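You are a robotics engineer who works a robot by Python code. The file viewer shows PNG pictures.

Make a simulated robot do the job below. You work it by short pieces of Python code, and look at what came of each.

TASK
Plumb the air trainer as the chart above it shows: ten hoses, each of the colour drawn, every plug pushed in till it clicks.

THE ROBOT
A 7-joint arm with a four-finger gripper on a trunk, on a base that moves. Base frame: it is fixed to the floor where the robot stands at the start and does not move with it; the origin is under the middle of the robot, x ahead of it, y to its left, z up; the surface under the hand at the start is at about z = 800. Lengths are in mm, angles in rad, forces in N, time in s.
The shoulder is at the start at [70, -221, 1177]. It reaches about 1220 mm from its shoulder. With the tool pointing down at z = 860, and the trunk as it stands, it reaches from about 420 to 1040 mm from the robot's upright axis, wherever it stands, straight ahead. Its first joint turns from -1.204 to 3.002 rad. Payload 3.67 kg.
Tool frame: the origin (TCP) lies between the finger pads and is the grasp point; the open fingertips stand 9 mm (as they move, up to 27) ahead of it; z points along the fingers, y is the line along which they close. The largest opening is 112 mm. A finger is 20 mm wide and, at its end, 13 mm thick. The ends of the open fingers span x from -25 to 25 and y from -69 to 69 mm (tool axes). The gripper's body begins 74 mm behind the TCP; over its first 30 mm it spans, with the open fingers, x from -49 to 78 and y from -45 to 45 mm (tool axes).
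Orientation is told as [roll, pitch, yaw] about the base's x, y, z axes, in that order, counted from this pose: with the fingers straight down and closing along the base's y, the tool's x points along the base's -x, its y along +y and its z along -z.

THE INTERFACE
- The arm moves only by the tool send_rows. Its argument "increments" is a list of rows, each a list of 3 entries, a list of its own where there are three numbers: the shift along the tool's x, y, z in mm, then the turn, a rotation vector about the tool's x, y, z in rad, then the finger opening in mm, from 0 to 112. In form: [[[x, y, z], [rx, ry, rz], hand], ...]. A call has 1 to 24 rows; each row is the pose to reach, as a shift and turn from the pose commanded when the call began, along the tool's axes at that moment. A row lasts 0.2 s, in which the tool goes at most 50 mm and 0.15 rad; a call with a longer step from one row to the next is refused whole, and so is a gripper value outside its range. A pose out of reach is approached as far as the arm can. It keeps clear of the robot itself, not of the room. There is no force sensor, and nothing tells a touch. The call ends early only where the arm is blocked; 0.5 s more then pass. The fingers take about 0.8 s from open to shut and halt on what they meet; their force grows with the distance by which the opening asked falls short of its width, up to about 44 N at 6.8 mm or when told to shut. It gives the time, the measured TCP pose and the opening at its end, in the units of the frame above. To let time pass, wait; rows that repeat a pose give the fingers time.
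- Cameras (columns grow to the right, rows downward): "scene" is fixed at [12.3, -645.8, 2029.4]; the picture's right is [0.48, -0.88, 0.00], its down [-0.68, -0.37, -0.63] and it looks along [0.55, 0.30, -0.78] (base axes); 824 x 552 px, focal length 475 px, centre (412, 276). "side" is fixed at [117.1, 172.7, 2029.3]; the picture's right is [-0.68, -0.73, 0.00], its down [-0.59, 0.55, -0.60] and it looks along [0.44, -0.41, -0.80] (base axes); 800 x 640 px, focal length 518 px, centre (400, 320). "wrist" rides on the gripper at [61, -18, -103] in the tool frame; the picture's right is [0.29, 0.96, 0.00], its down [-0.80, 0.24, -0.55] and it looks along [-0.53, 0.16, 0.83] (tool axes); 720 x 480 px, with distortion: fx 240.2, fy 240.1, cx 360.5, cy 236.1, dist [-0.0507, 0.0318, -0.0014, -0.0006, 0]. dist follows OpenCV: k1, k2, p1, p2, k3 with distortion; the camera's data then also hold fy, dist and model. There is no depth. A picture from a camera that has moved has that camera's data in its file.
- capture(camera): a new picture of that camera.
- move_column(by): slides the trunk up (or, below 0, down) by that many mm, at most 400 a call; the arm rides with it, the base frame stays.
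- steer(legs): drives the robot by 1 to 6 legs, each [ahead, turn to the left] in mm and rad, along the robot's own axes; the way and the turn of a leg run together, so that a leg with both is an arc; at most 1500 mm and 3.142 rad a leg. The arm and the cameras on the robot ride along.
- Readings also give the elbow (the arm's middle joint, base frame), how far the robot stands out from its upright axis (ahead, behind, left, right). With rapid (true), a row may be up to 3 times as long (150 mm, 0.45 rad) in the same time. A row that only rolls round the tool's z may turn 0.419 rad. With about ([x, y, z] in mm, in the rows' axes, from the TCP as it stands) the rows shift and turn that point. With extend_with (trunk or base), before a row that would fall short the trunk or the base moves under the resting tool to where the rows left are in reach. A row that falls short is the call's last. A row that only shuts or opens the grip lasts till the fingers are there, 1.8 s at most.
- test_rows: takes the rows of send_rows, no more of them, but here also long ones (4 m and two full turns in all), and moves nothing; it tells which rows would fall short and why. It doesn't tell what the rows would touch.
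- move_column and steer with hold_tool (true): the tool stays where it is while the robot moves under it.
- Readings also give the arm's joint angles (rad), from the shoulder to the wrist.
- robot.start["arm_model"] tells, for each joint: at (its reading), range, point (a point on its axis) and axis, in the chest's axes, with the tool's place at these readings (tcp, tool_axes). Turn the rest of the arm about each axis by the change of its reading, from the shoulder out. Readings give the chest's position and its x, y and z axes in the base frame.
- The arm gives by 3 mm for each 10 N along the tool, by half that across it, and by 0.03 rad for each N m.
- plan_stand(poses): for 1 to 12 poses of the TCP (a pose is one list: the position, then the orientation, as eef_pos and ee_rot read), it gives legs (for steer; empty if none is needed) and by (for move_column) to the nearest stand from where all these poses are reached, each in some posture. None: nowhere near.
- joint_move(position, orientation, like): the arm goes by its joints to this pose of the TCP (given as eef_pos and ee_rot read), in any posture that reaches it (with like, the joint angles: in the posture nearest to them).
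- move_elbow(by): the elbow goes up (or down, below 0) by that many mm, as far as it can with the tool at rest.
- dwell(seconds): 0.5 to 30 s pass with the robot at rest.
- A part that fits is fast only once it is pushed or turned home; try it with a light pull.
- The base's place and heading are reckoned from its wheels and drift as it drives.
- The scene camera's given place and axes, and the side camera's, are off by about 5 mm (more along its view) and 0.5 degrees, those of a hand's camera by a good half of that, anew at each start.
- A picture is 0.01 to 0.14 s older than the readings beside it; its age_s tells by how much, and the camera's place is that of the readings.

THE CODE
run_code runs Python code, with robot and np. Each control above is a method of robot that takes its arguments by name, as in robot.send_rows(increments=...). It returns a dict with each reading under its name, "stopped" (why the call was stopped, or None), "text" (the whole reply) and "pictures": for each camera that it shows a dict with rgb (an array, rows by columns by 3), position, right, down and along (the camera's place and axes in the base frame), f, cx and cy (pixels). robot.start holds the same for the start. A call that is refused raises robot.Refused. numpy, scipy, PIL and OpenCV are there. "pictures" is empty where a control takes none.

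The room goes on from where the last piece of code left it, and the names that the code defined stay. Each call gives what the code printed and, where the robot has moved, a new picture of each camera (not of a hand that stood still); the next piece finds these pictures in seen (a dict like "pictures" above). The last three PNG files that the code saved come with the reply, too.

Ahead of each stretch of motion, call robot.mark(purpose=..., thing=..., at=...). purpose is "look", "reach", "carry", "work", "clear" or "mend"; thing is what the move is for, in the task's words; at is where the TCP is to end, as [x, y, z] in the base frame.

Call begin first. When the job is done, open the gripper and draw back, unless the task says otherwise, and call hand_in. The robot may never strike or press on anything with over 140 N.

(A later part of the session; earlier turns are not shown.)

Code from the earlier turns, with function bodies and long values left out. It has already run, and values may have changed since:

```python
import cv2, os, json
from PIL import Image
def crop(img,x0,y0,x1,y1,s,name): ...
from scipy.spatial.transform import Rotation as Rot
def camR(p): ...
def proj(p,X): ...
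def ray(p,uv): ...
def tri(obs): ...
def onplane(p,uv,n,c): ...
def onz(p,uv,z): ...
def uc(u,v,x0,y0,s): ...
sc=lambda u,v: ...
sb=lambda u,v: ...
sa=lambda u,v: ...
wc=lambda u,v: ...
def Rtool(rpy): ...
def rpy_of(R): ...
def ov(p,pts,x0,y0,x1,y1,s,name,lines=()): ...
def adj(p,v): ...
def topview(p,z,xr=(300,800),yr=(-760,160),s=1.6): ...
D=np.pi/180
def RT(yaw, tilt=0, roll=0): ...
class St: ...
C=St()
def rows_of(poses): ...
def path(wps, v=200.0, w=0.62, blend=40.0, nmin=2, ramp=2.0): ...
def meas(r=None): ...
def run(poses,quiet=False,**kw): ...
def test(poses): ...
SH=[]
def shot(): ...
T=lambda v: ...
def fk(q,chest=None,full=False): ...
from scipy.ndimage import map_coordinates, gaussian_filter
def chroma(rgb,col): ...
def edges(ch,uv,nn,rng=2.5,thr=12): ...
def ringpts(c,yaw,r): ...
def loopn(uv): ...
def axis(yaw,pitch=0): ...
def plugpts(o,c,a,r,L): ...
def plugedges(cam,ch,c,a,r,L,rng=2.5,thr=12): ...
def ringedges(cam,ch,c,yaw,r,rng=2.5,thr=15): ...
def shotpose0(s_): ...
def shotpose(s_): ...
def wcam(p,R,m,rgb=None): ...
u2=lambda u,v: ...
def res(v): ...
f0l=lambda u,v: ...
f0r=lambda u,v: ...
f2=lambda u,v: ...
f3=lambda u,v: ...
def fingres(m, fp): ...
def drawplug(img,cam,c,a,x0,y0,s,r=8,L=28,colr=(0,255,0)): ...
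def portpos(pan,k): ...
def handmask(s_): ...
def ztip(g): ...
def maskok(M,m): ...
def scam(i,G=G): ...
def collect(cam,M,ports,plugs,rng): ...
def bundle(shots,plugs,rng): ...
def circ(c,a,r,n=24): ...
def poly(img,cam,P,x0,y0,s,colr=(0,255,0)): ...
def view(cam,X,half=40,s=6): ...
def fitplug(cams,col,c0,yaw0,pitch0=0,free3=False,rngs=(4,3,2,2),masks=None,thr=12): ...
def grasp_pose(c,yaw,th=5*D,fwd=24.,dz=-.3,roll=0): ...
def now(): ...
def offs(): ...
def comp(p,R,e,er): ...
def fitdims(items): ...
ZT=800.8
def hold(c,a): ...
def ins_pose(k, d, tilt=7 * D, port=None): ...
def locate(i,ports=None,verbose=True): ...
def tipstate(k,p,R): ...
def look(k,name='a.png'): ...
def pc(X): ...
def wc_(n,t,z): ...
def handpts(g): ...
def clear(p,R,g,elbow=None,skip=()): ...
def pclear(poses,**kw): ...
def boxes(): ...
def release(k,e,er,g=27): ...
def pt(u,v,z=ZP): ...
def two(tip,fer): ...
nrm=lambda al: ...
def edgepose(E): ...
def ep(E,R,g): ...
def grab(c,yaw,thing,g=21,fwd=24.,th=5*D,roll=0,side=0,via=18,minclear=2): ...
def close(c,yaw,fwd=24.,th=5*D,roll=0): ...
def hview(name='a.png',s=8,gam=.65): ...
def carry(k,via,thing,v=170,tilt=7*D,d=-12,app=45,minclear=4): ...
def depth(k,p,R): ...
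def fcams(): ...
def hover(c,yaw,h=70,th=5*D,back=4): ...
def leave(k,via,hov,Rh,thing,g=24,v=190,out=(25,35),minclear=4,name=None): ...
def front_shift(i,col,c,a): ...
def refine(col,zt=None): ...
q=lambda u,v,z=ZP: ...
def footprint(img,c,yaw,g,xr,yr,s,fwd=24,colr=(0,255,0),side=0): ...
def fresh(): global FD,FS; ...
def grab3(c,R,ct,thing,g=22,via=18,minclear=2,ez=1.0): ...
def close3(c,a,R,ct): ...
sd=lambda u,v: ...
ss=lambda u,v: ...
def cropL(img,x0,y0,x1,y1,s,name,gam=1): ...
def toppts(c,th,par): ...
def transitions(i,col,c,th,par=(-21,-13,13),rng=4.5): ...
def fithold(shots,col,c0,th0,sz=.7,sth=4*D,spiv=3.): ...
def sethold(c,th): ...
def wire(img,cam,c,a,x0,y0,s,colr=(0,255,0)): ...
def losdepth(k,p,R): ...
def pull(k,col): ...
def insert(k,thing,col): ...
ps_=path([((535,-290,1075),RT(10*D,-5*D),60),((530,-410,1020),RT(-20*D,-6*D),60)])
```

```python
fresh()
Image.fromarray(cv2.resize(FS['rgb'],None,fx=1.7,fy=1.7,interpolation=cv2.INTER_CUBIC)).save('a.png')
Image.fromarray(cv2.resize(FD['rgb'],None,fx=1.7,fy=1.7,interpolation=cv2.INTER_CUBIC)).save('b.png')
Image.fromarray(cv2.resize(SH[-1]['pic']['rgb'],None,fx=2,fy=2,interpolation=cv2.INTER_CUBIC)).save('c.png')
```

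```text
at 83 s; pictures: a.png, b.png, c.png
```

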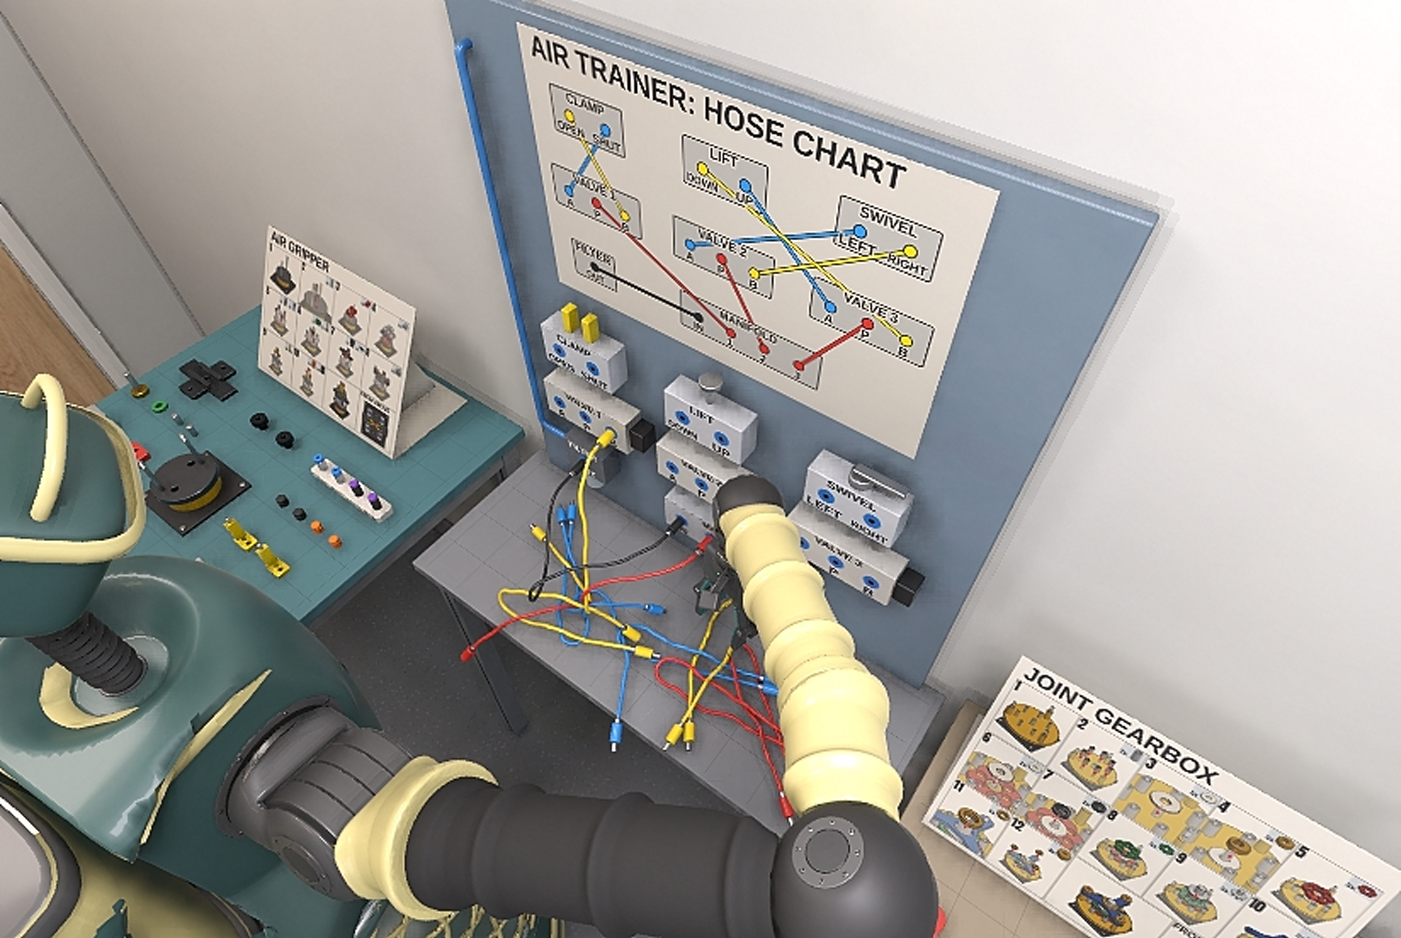

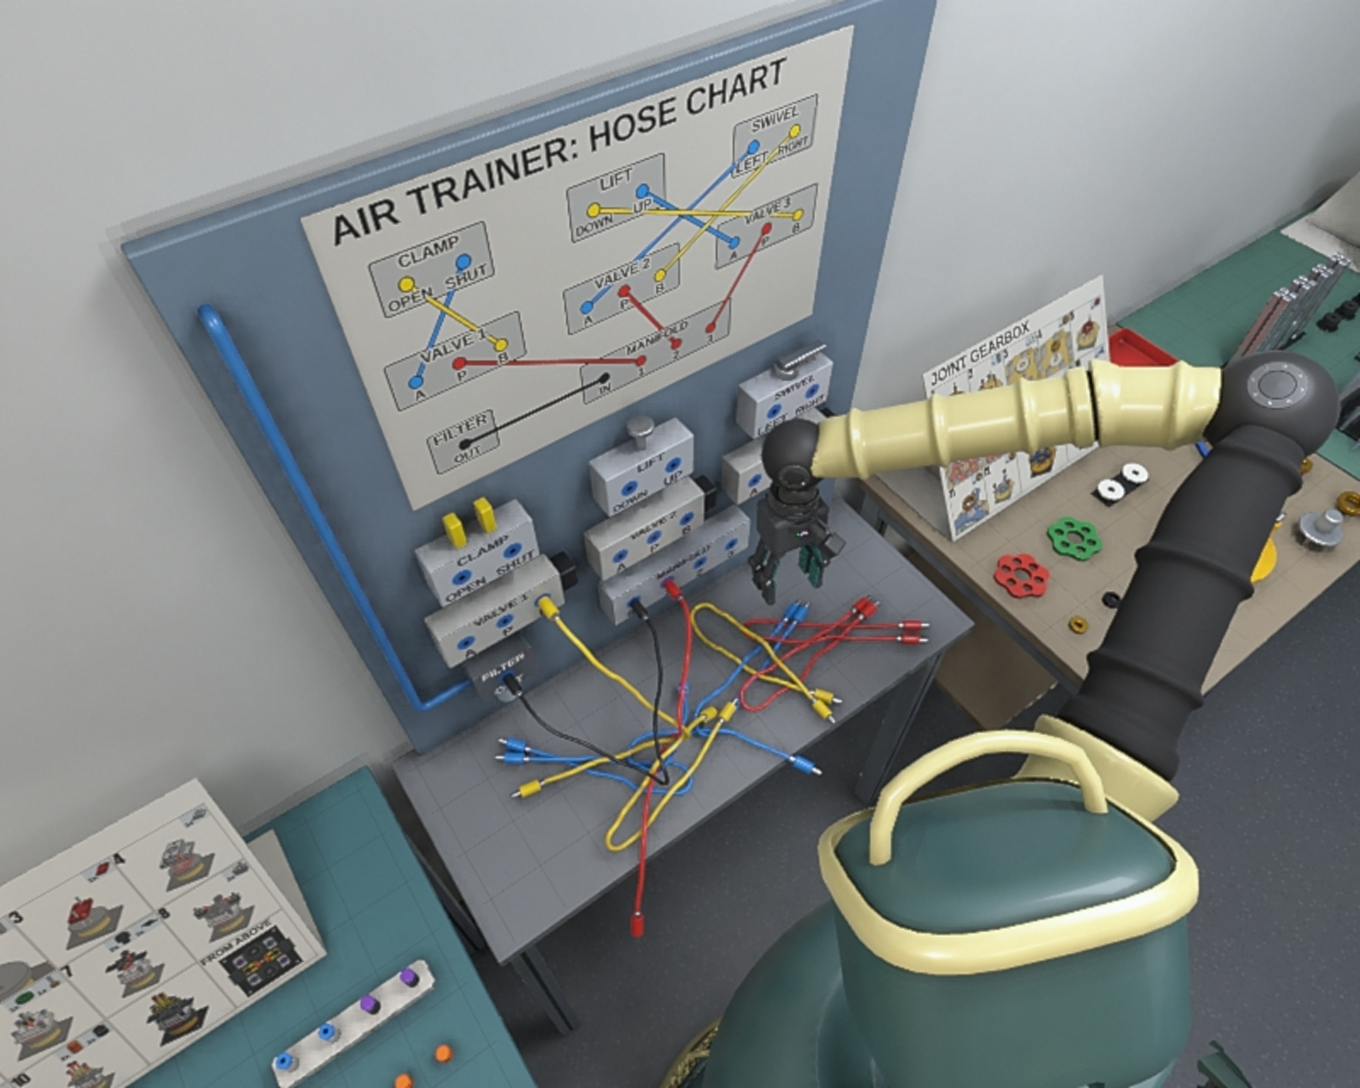

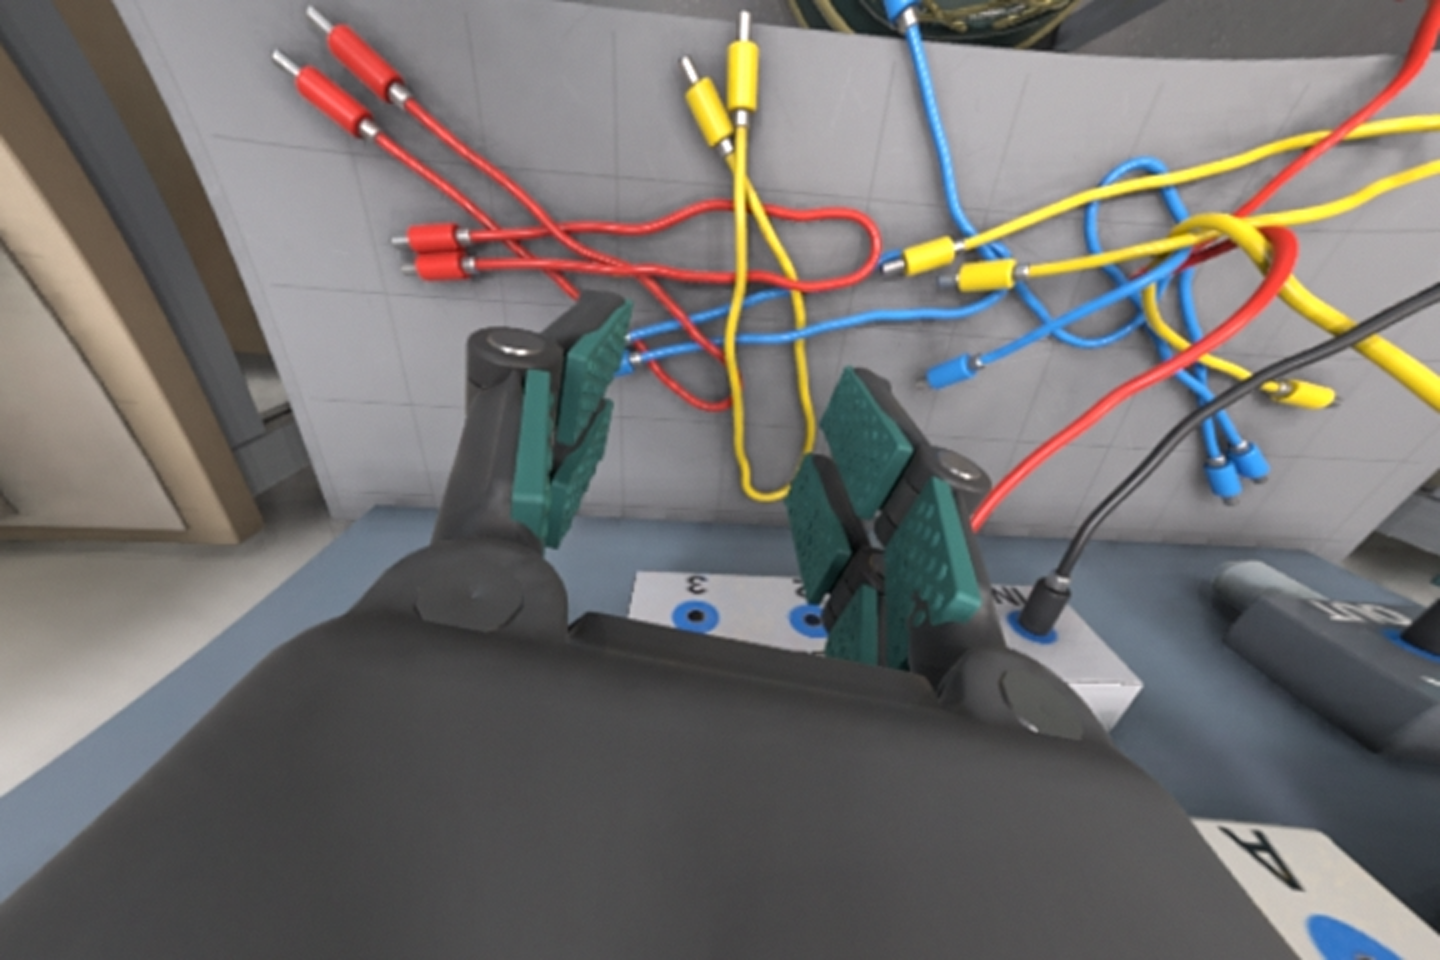

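```python
cam=scam(len(SH)-1)
Image.fromarray(topview(cam,805,(330,720),(-680,80),2.2)).save('a.png')
Image.fromarray(topview(cam,806,(360,680),(-650,-230),3.6)).save('b.png')
Image.fromarray(topview(FD,805,(330,720),(-680,80),2.2)).save('c.png')
print(C.last['joint angles'], robot.start['arm_model'])
```

```text
[2.84, 1.07, 0.19, 2.19, -1.155, -1.241, 0.997] {'at': [2.96008, 0.2892, 0.51836, 1.56277, -0.33964, -1.56032, 0.49236], 'range': [[-1.15192, 2.96706], [-0.40143, 2.56563], [-2.56563, 2.56563], [0.03491, 2.51327], [-2.86234, 2.86234], [-2.00713, 2.00713], [-3.00197, 3.00197]], 'point': [[69.9, -135.8, 0.1], [69.9, -221.1, 0.2], [96.8, -265.5, 147.2], [192.0, -351.9, 489.8], [333.4, -289.8, 522.7], [621.0, -135.6, 519.3], [621.0, -135.6, 464.3]], 'axis': [[0.0, -1.0, 0.0003], [0.9836, -0.0001, -0.1805], [0.173, -0.2849, 0.9428], [-0.4427, 0.8326, 0.3328], [0.8812, 0.4726, -0.0103], [0.4726, -0.8813, 0.0004], [0.0002, -0.0003, -1.0]], 'slides': [False, False, False, False, False, False, False], 'tcp': [621.1, -135.6, 297.8], 'tool_axes': [[-1.0, 0.0, -0.0002], [0.0, 1.0, -0.0003], [0.0002, -0.0003, -1.0]]}
at 83 s; pictures: a.png, b.png, c.png
```

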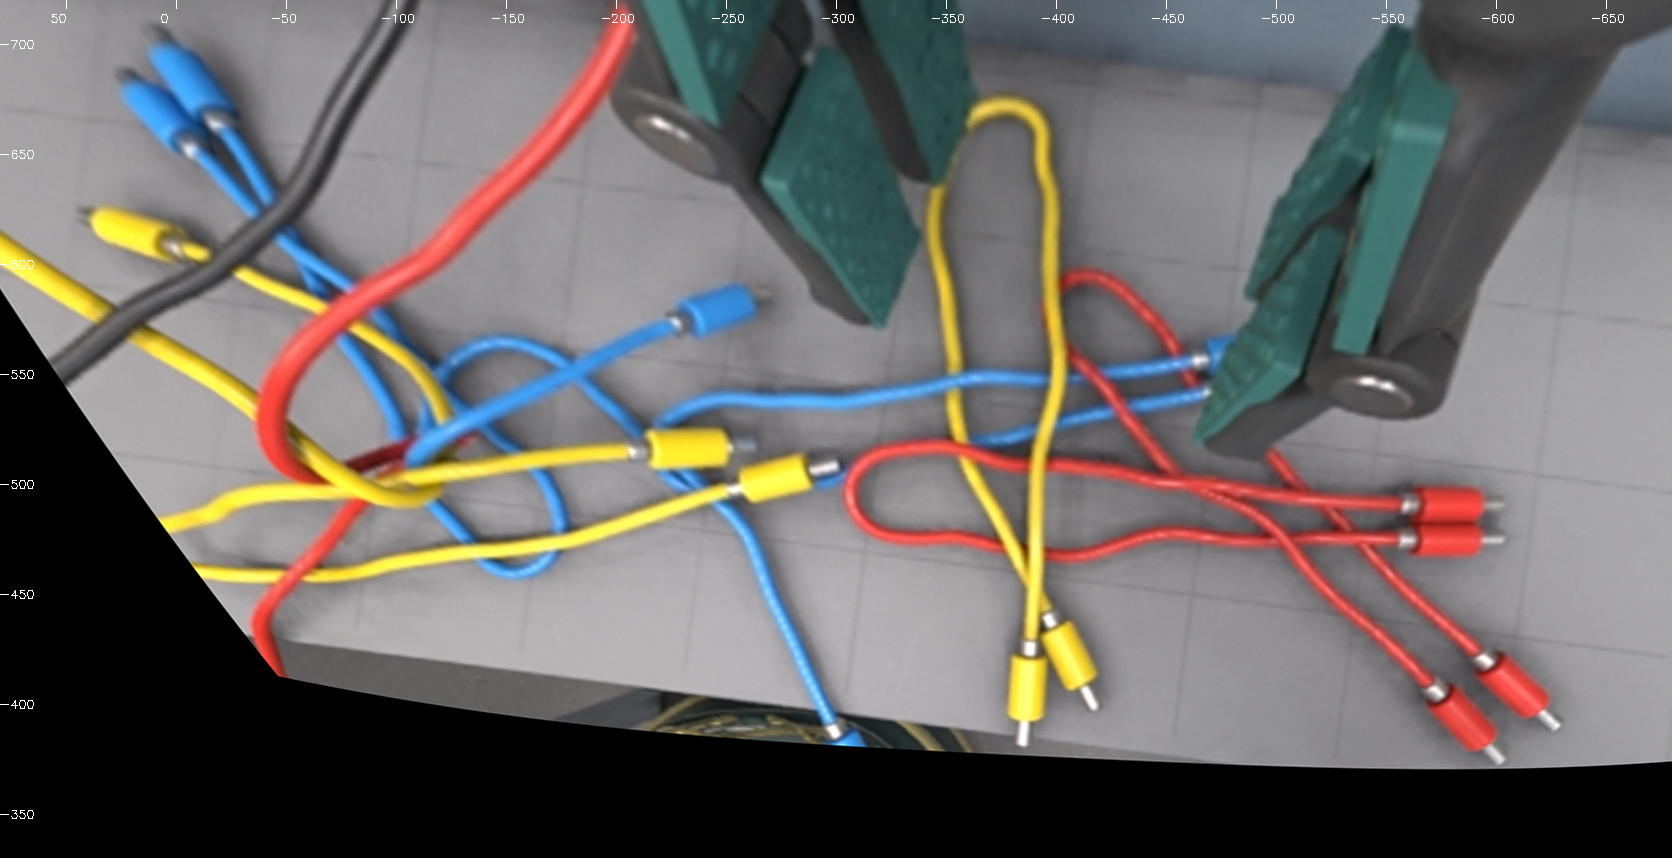

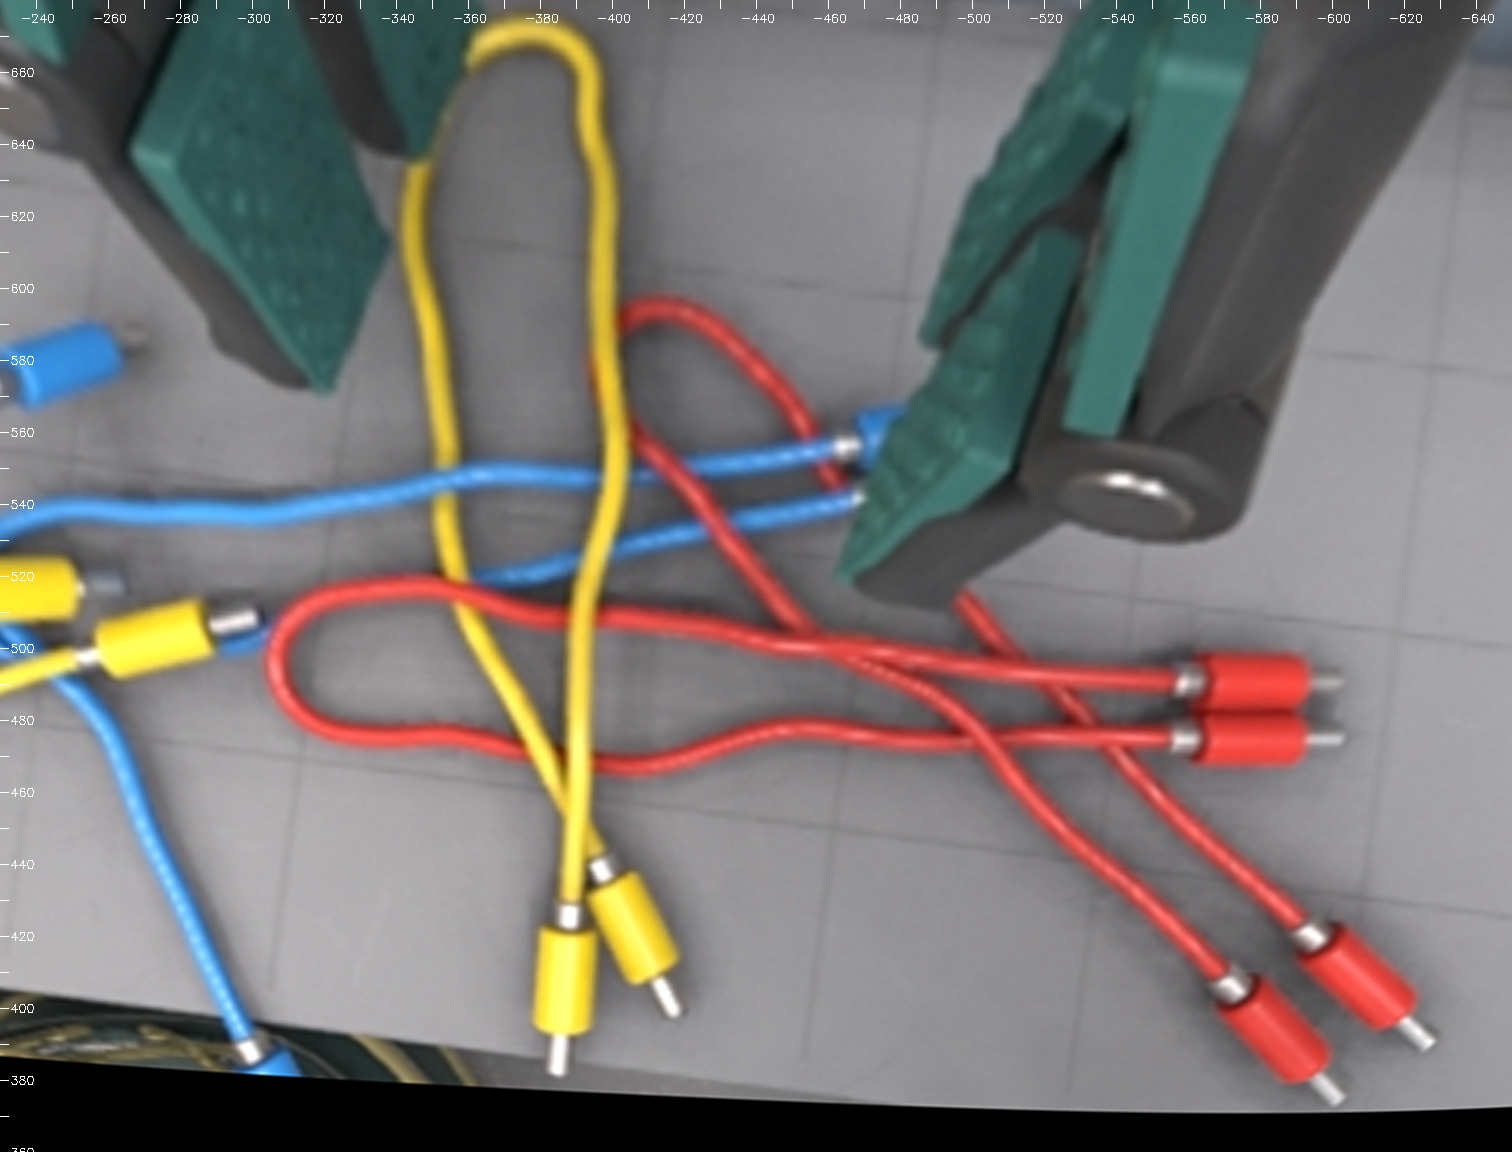

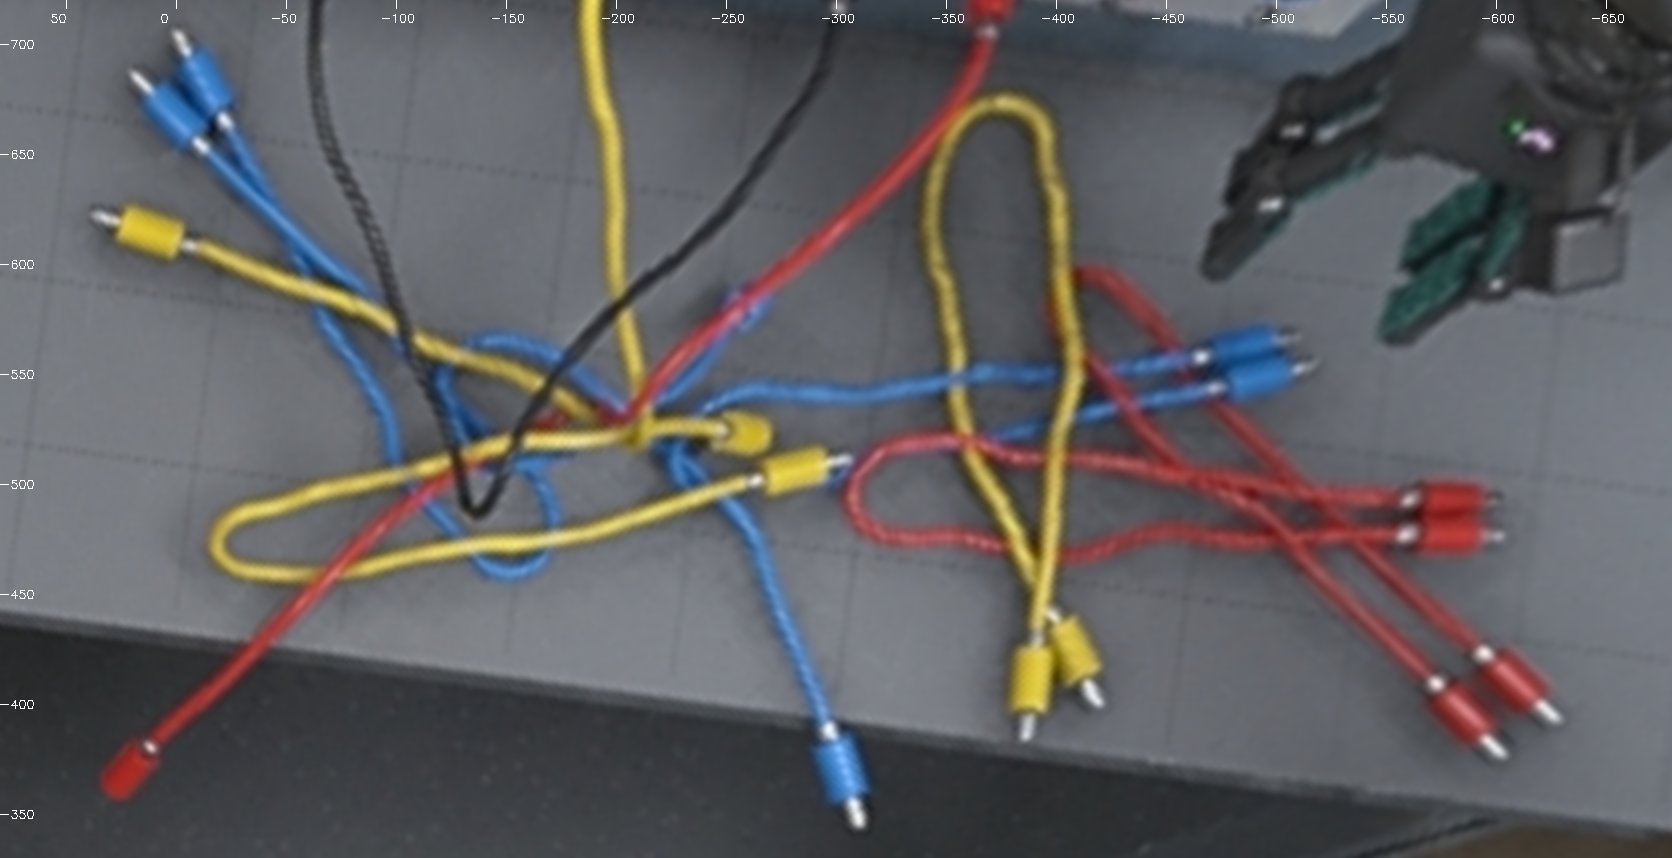

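```python
from scipy.ndimage import map_coordinates
from scipy.interpolate import CubicSpline
def resamp(P,ds=8.):
    P=np.array(P,float); s=np.r_[0,np.cumsum(np.linalg.norm(np.diff(P,axis=0),axis=1))]; cs=CubicSpline(s,P,bc_type='natural')
    Q=cs(np.linspace(0,s[-1],400)); s2=np.r_[0,np.cumsum(np.linalg.norm(np.diff(Q,axis=0),axis=1))]; u=np.linspace(0,s2[-1],max(3,int(round(s2[-1]/ds))+1))
    return np.stack([np.interp(u,s2,Q[:,k]) for k in range(3)],1)
def fithose(cams,col,P0,masks=None,rngs=(6,4,3,2.5),ds=8.,sm=.6,thr=10):
    P=resamp(P0,ds); N=len(P); chs=[gaussian_filter(chroma(c['rgb'],col),.5) for c in cams]
    for rng in rngs:
        T=np.gradient(P,axis=0); T/=np.linalg.norm(T,axis=1)[:,None]; A=[];b=[];cnt=[]
        for j,(cam,ch) in enumerate(zip(cams,chs)):
            uv=proj(cam,P); J=np.stack([proj(cam,P+e_*.5)-proj(cam,P-e_*.5) for e_ in np.eye(3)],2)
            t2=np.einsum('nij,nj->ni',J,T); n2=np.stack([-t2[:,1],t2[:,0]],1); n2/=np.linalg.norm(n2,axis=1)[:,None]+1e-9
            Jn=np.einsum('ni,nij->nj',n2,J); sc=np.linalg.norm(Jn,axis=1); ok=(uv[:,0]>2)&(uv[:,1]>2)&(uv[:,0]<ch.shape[1]-3)&(uv[:,1]<ch.shape[0]-3)&((P-cam['position'])@cam['along']>20)
            if masks and masks[j] is not None: ok&=maskok(masks[j],uv)
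            c_=0
            for i in np.where(ok)[0]:
                o=np.arange(-rng-10,rng+10.01,.25); s_=uv[i]+np.outer(o*sc[i],n2[i]); pr=map_coordinates(ch,[s_[:,1],s_[:,0]],order=1,mode='nearest')
                w=max(3.,1.2/sc[i]); x=np.arange(-10,10.01,.25); k=(1-(x/w)**2)*np.exp(-.5*(x/w)**2); k-=k.mean(); k/=np.abs(k).sum()/2
                r=np.correlate(pr,k,'valid'); m=r.argmax()
                if 0<m<len(r)-1 and r[m]>thr:
                    off=-rng+.25*(m+.5*(r[m-1]-r[m+1])/(r[m-1]-2*r[m]+r[m+1]-1e-9)); sg=np.hypot(.25/sc[i],.3)
                    row=np.zeros(3*N); row[3*i:3*i+3]=Jn[i]/sc[i]/sg; A.append(row); b.append(off/sg); c_+=1
            cnt.append(c_)
        A=np.array(A);b=np.array(b); D2=np.kron(np.diff(np.eye(N),2,axis=0),np.eye(3))/sm/2; D3=np.kron(np.diff(np.eye(N),3,axis=0),np.eye(3))/sm
        Tn=np.zeros((N,3*N))
        for i in range(N): Tn[i,3*i:3*i+3]=T[i]/1.
        wt=np.ones(len(b))
        for it in range(4):
            x=np.linalg.lstsq(np.vstack([A*wt[:,None],D2,D3,Tn,np.eye(3*N)/15]),np.r_[b*wt,-D2@P.ravel(),-D3@P.ravel(),np.zeros(4*N)],rcond=None)[0]; wt=1/np.sqrt(1+((A@x-b)/1.5)**2)
        P=P+x.reshape(N,3)
    print('hose',col,'N',N,'seen',cnt,'len %.0f'%np.linalg.norm(np.diff(P,axis=0),axis=1).sum()); return P
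def drawh(cam,Ps,x0,y0,x1,y1,s,name=None):
    img=ov(cam,[],x0,y0,x1,y1,s,None)
    for P in Ps:
        for u in proj(cam,P): cv2.circle(img,(int((u[0]-x0+.5)*s),int((u[1]-y0+.5)*s)),2,(0,255,0),-1)
    if name: Image.fromarray(img).save(name)
    return img
W=scam(len(SH)-1); M=handmask(SH[-1]); cams=[W,FS,FD]; mk=[M,None,None]
hY3a=fithose(cams,'Y',[(432,-388,812),(470,-390,818),(510,-392,822),(550,-400,822),(600,-397,818),(650,-394,812)],mk)
hY3b=fithose(cams,'Y',[(460,-382,810),(490,-368,810),(520,-356,808),(560,-353,805),(620,-345,805)],mk)
hR2u=fithose(cams,'R',[(515,-330,812),(516,-355,814),(508,-390,814),(503,-440,816),(496,-500,814),(491,-550,810)],mk)
hR2l=fithose(cams,'R',[(476,-330,804),(474,-360,804),(467,-410,804),(478,-455,804),(475,-500,804),(475,-550,808)],mk)
hB3a=fithose(cams,'B',[(538,-240,810),(537,-300,808),(547,-355,812),(548,-400,812),(555,-455,810)],mk)
for nm,h in(('Y3a',hY3a),('Y3b',hY3b),('R2u',hR2u),('R2l',hR2l),('B3a',hB3a)): print(nm,np.round(h[::2]).astype(int).tolist())
```

```text
hose Y N 29 seen [29, 19, 28] len 221
hose Y N 22 seen [22, 22, 22] len 166
hose R N 29 seen [29, 26, 29] len 223
hose R N 29 seen [29, 26, 28] len 222
hose B N 28 seen [27, 27, 26] len 218
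Y3a [[433, -388, 808], [448, -390, 812], [463, -391, 815], [479, -392, 818], [494, -392, 820], [510, -393, 820], [525, -396, 820], [540, -400, 820], [556, -401, 818], [571, -399, 817], [587, -398, 815], [603, -398, 813], [619, -398, 812], [634, -396, 810], [650, -394, 808]]
Y3b [[462, -386, 808], [476, -378, 810], [490, -371, 811], [504, -363, 811], [518, -358, 810], [534, -355, 808], [549, -354, 807], [565, -353, 806], [581, -351, 805], [596, -348, 804], [612, -345, 803]]
R2u [[514, -330, 820], [515, -346, 819], [513, -361, 818], [509, -376, 817], [508, -392, 818], [507, -408, 819], [505, -424, 820], [502, -439, 820], [499, -455, 819], [498, -471, 818], [496, -487, 817], [494, -503, 816], [492, -518, 815], [491, -534, 815], [490, -550, 816]]
R2l [[476, -330, 806], [476, -346, 806], [475, -362, 807], [471, -377, 806], [468, -393, 806], [468, -409, 805], [471, -424, 806], [476, -439, 806], [478, -455, 807], [476, -471, 806], [474, -486, 805], [475, -502, 806], [476, -518, 807], [475, -534, 810], [475, -549, 813]]
B3a [[531, -240, 824], [535, -256, 826], [535, -272, 826], [534, -288, 824], [535, -304, 822], [537, -320, 820], [540, -336, 819], [543, -352, 818], [546, -367, 817], [546, -383, 816], [546, -399, 814], [548, -415, 814], [550, -432, 814], [552, -448, 814]]
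at 83 s; pictures: none, as the robot has not moved
```

```python
def pinch_pose(X,yaw,tilt=10*D,roll=0,ct=(15,0,22)):
    R=RT(yaw,tilt,roll); return np.array(X,float)-R@np.array(ct,float),R
X0=np.array([487,-392,819.]); p1,R1=pinch_pose(X0,-2*D)
ps_=path([(p1+[4,-1,45],R1,22),(p1+[0,0,1],R1,22)],v=170,blend=25); print(len(ps_),pclear(ps_)); test(ps_)
piv=np.array([665,-385.]); r0=X0[:2]-piv
def sw(a,z,roll):
    X=np.r_[piv+Rot.from_euler('z',a).as_matrix()[:2,:2]@r0,z]; return (*pinch_pose(X,-2*D+a,10*D,roll),2)
SW=[sw(4*D,848,0),sw(22*D,862,-2*D),sw(42*D,862,-6*D),sw(60*D,848,-9*D),sw(70*D,813,-10*D)]
for s_ in SW: print(s_[0],clear(*s_))
robot.mark(purpose='reach',thing='yellow hose on top of the heap',at=p1.tolist())
run(ps_); shot(); cam=scam(len(SH)-1); img,w=view(cam,X0,90,5); Image.fromarray(img).save('a.png')
```

```text
7 (63.7, 'ball', 'top', 0)
every row is in reach
[ 498.87 -404.02  872.27] (125.7, 'bulge', 'manif')
[ 512.59 -453.63  886.26] (108.0, 'bulge', 'manif')
[ 544.16 -500.32  886.14] (76.9, 'body', 'valve')
[ 584.65 -531.35  871.97] (40.9, 'body', 'valve')
[ 610.89 -542.93  836.9 ] (23.6, 'ball', 'valve')
t 84.9 pos [ 497.6 -394.4  845.3] err [-0.35 -2.02  1.03] rot err deg [-0.11  0.09  0.03] gap 21.8 stopped None q [2.597, 1.185, 0.086, 2.382, -1.881, -0.916, 1.115] elbow [203.5, -702.7, 1332.3]
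at 85 s; pictures: scene, wrist, side, a.png
```

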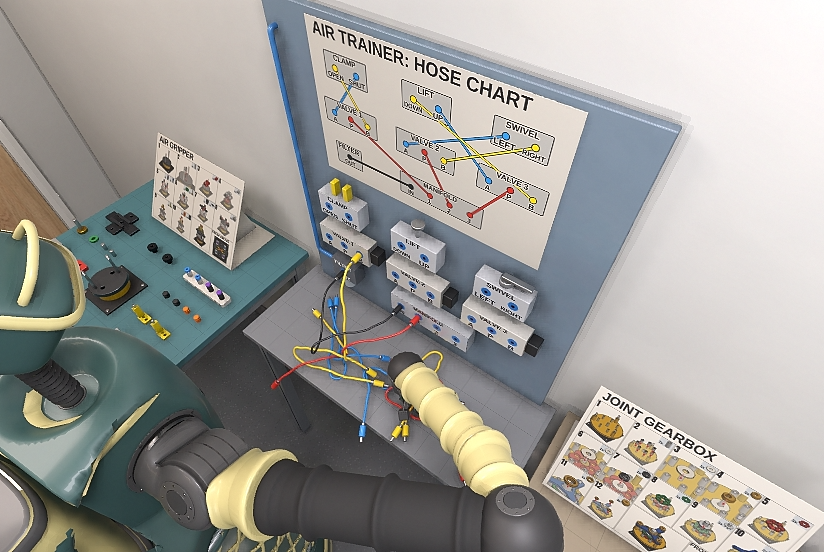

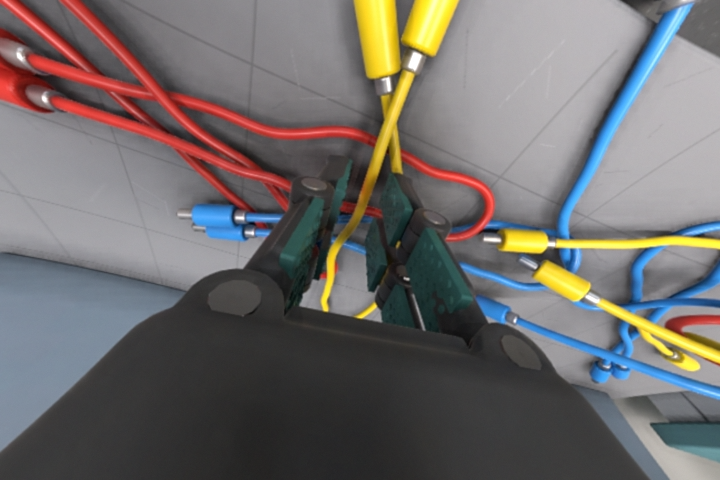

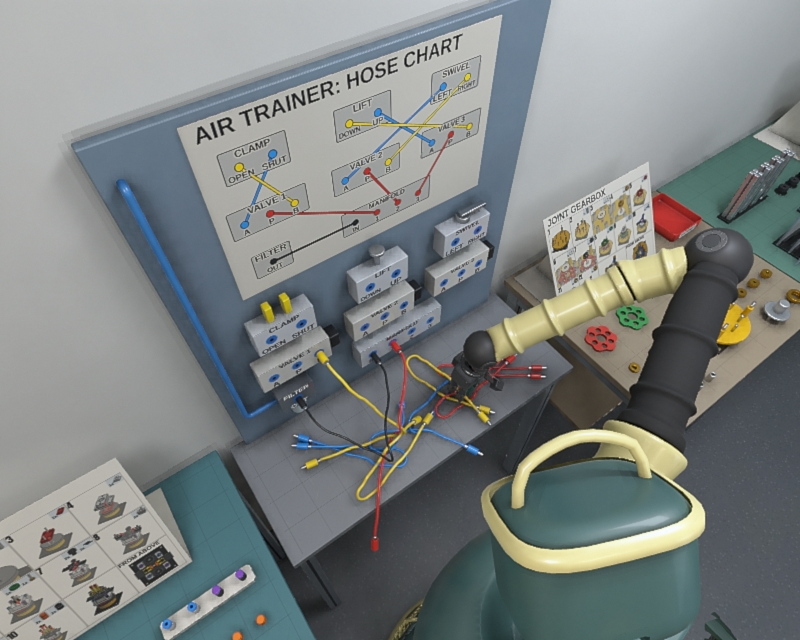

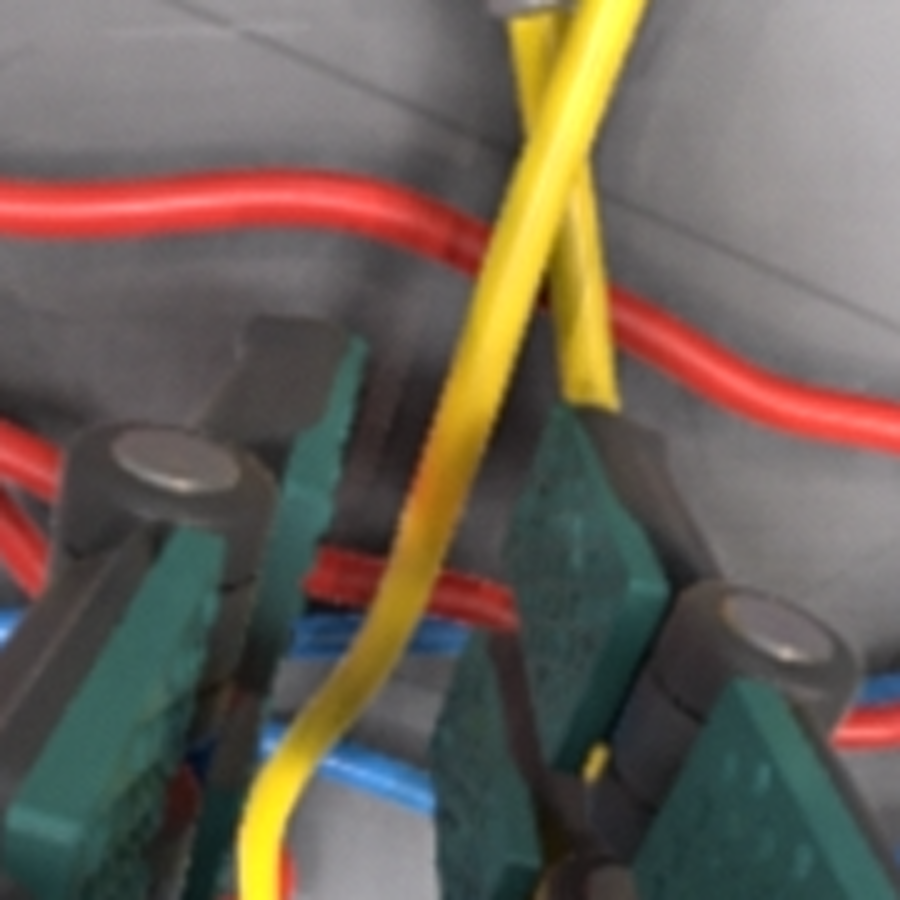

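```python
i0=len(SH)-2; i1=len(SH)-1
cams=[scam(i0),scam(i1),FD]; mk=[handmask(SH[i0]),handmask(SH[i1]),None]
hY3a=fithose(cams,'Y',hY3a[:20],mk,rngs=(3,2,2))
hR2u=fithose(cams,'R',hR2u,mk,rngs=(5,3,2,2))
hR2l=fithose(cams,'R',hR2l,mk,rngs=(4,3,2,2))
for nm,h in(('Y3a',hY3a),('R2u',hR2u),('R2l',hR2l)): print(nm,np.round(h[::2]).astype(int).tolist())
p,R=now(); print(np.round((hY3a-p)@R,1)[4:14])
drawh(cams[1],[hY3a,hR2u,hR2l],0,0,720,300,2,'a.png');
```

```text
hose Y N 20 seen [20, 18, 19] len 149
hose R N 29 seen [28, 15, 29] len 224
hose R N 29 seen [29, 26, 28] len 222
Y3a [[433, -388, 809], [448, -390, 812], [463, -391, 815], [479, -392, 818], [494, -392, 819], [510, -393, 820], [525, -396, 820], [540, -400, 820], [556, -401, 818], [571, -400, 816]]
R2u [[513, -331, 826], [515, -346, 821], [513, -361, 818], [509, -376, 816], [508, -392, 816], [507, -408, 818], [505, -424, 819], [501, -440, 820], [499, -455, 820], [497, -471, 819], [496, -487, 818], [494, -503, 816], [492, -518, 815], [491, -534, 814], [491, -551, 814]]
R2l [[476, -330, 806], [476, -346, 807], [475, -362, 807], [471, -377, 807], [468, -393, 807], [468, -409, 806], [471, -424, 806], [476, -439, 807], [478, -455, 808], [476, -471, 807], [474, -486, 806], [475, -502, 807], [476, -518, 809], [475, -534, 811], [475, -550, 812]]
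[[ 40.1   1.5  24.2]
 [ 32.2   1.3  24.1]
 [ 24.3   1.4  24.3]
 [ 16.5   1.6  24.9]
 [  8.6   1.7  25.6]
 [  0.8   1.8  26.6]
 [ -7.    1.4  27.7]
 [-14.6   0.3  28.8]
 [-22.1  -1.5  30.1]
 [-29.6  -3.5  31.5]]
at 85 s; pictures: a.png
```

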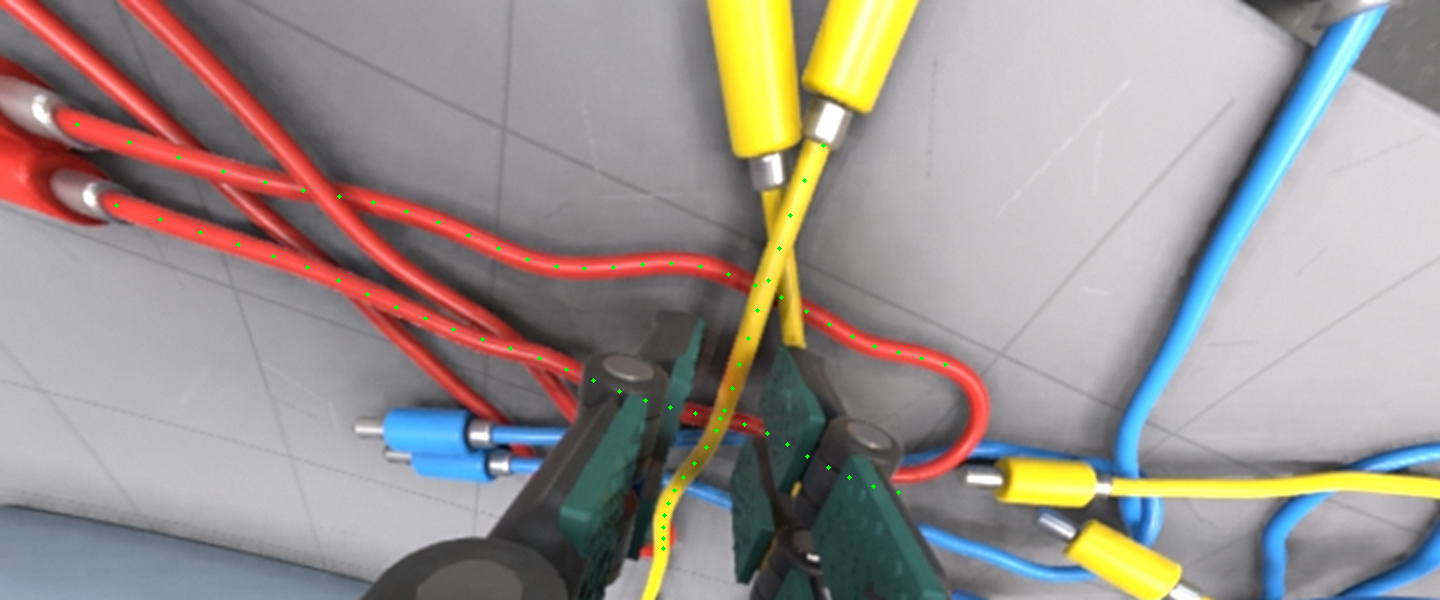

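```python
p2=C.p+[0,1.3,-2.6]
run([(p2,C.R,18),(p2,C.R,1)]); shot(); gap=C.last['finger_gap']; assert 2.5<gap<8
robot.mark(purpose='carry',thing='yellow hose, its top leg off the heap',at=SW[-1][0].tolist())
ps_=path([(p_,R_,1) for p_,R_,g_ in SW],v=130,blend=25); print(len(ps_),pclear(ps_))
run(ps_); shot(); fresh()
Image.fromarray(topview(FD,805,(330,720),(-720,-120),2.6)).save('a.png')
```

```text
t 85.5 pos [ 498.7 -391.9  843.4] err [ 0.75 -0.82  1.73] rot err deg [-0.11  0.09  0.03] gap 5.1 stopped None q [2.583, 1.182, 0.094, 2.382, -1.885, -0.911, 1.122] elbow [206.9, -701.3, 1328.7]
13 (23.6, 'ball', 'valve', 12)
t 88.4 pos [ 610.5 -543.9  837.1] err [-0.39 -0.97  0.2 ] rot err deg [ 0.18  0.3  -0.02] gap 5.1 stopped None q [2.646, 1.134, -0.066, 1.977, -1.41, -0.644, -0.749] elbow [206.0, -697.8, 1351.4]
at 89 s; pictures: scene, wrist, side, a.png
```

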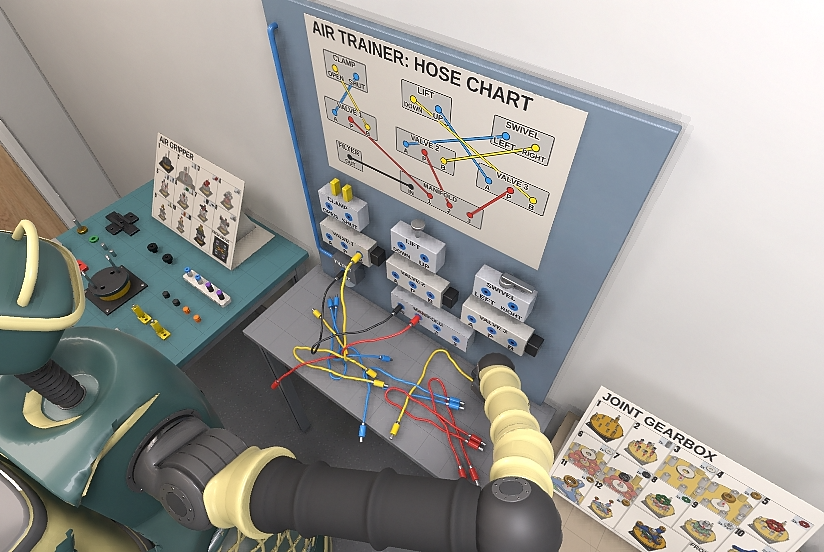

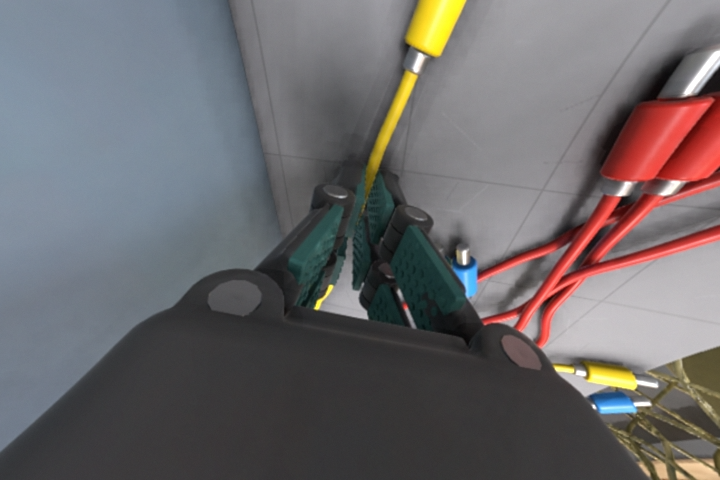

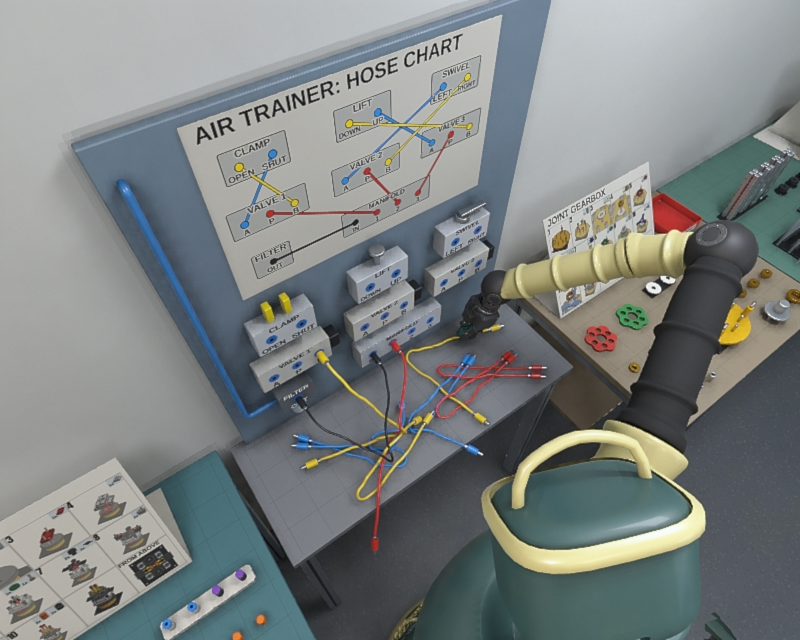

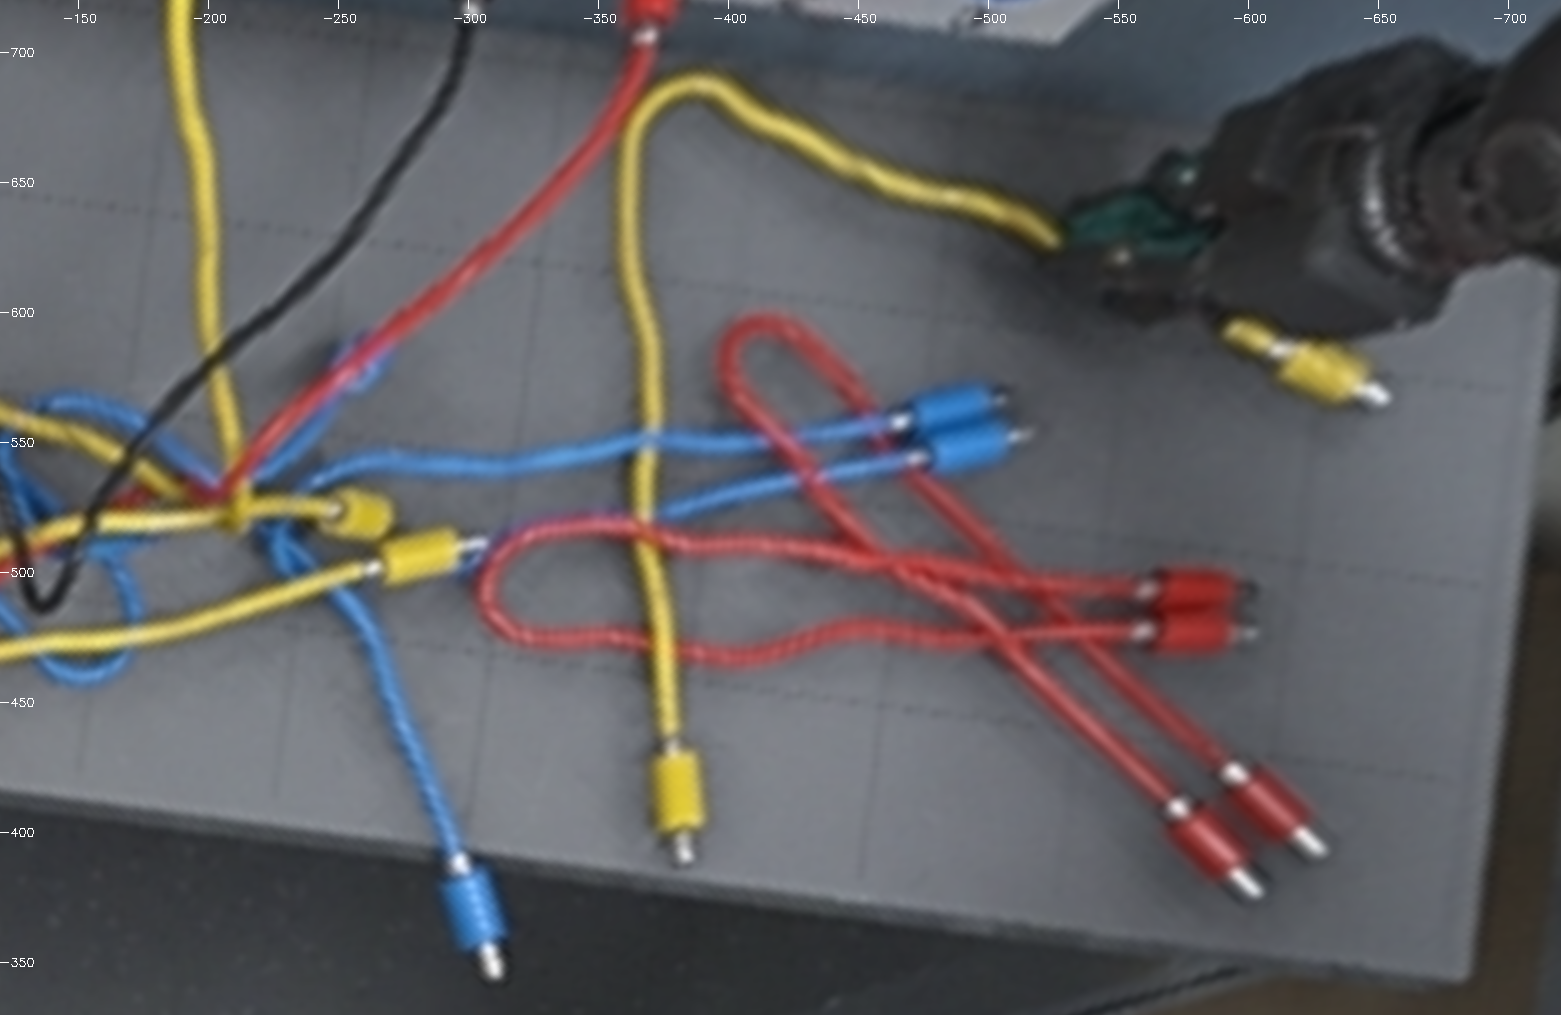

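```python
i2=len(SH)-1
cams=[scam(i0),scam(i1),scam(i2)]; mk=[handmask(SH[i]) for i in(i0,i1,i2)]
hR2u=fithose(cams,'R',hR2u[12:],mk,rngs=(3,2,2))
hR2l=fithose(cams,'R',hR2l[16:],mk,rngs=(3,2,2))
hR3l=fithose(cams,'R',[(520,-440,812),(497,-468,813),(478,-500,813),(450,-528,810),(415,-563,808)],mk,rngs=(4,3,2,2))
for nm,h in(('R2u',hR2u),('R2l',hR2l),('R3l',hR3l)): print(nm,np.round(h,1).tolist())
drawh(cams[2],[hR2u,hR2l,hR3l],400,0,720,400,3,'a.png');
```

```text
hose R N 17 seen [17, 14, 9] len 128
hose R N 13 seen [13, 12, 12] len 96
hose R N 21 seen [19, 11, 9] len 164
R2u [[505.0, -424.1, 818.7], [502.9, -431.9, 819.4], [501.0, -439.7, 819.8], [499.7, -447.5, 820.2], [498.8, -455.4, 820.3], [498.3, -463.4, 820.1], [497.8, -471.3, 819.3], [497.4, -479.1, 817.8], [496.8, -487.0, 816.2], [496.0, -494.9, 814.7], [495.0, -502.8, 813.5], [494.1, -510.7, 812.8], [493.4, -518.6, 812.4], [492.9, -526.6, 812.3], [492.4, -534.6, 812.4], [491.9, -542.6, 812.5], [491.4, -550.6, 812.6]]
R2l [[478.8, -454.7, 805.4], [477.7, -462.7, 805.1], [476.7, -470.7, 804.7], [475.8, -478.6, 804.2], [475.1, -486.5, 804.0], [474.8, -494.5, 804.1], [475.1, -502.4, 804.4], [475.5, -510.3, 805.1], [475.8, -518.1, 806.2], [475.9, -526.0, 807.5], [476.0, -533.9, 808.7], [475.8, -541.7, 810.1], [475.3, -549.5, 811.8]]
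R3l [[517.6, -439.0, 822.0], [511.9, -444.7, 819.0], [506.8, -450.8, 816.3], [502.1, -457.4, 814.1], [498.0, -464.4, 812.4], [494.4, -471.7, 811.5], [490.9, -479.2, 811.4], [487.3, -486.4, 811.7], [483.0, -493.1, 811.8], [477.9, -499.2, 811.5], [472.0, -504.6, 810.8], [465.8, -509.8, 810.3], [459.5, -515.1, 809.8], [453.5, -520.7, 809.3], [447.8, -526.5, 808.7], [442.4, -532.7, 808.0], [437.3, -539.1, 807.2], [432.2, -545.4, 806.3], [426.9, -551.6, 805.4], [421.5, -557.6, 804.4], [415.9, -563.5, 803.3]]
at 89 s; pictures: a.png
```

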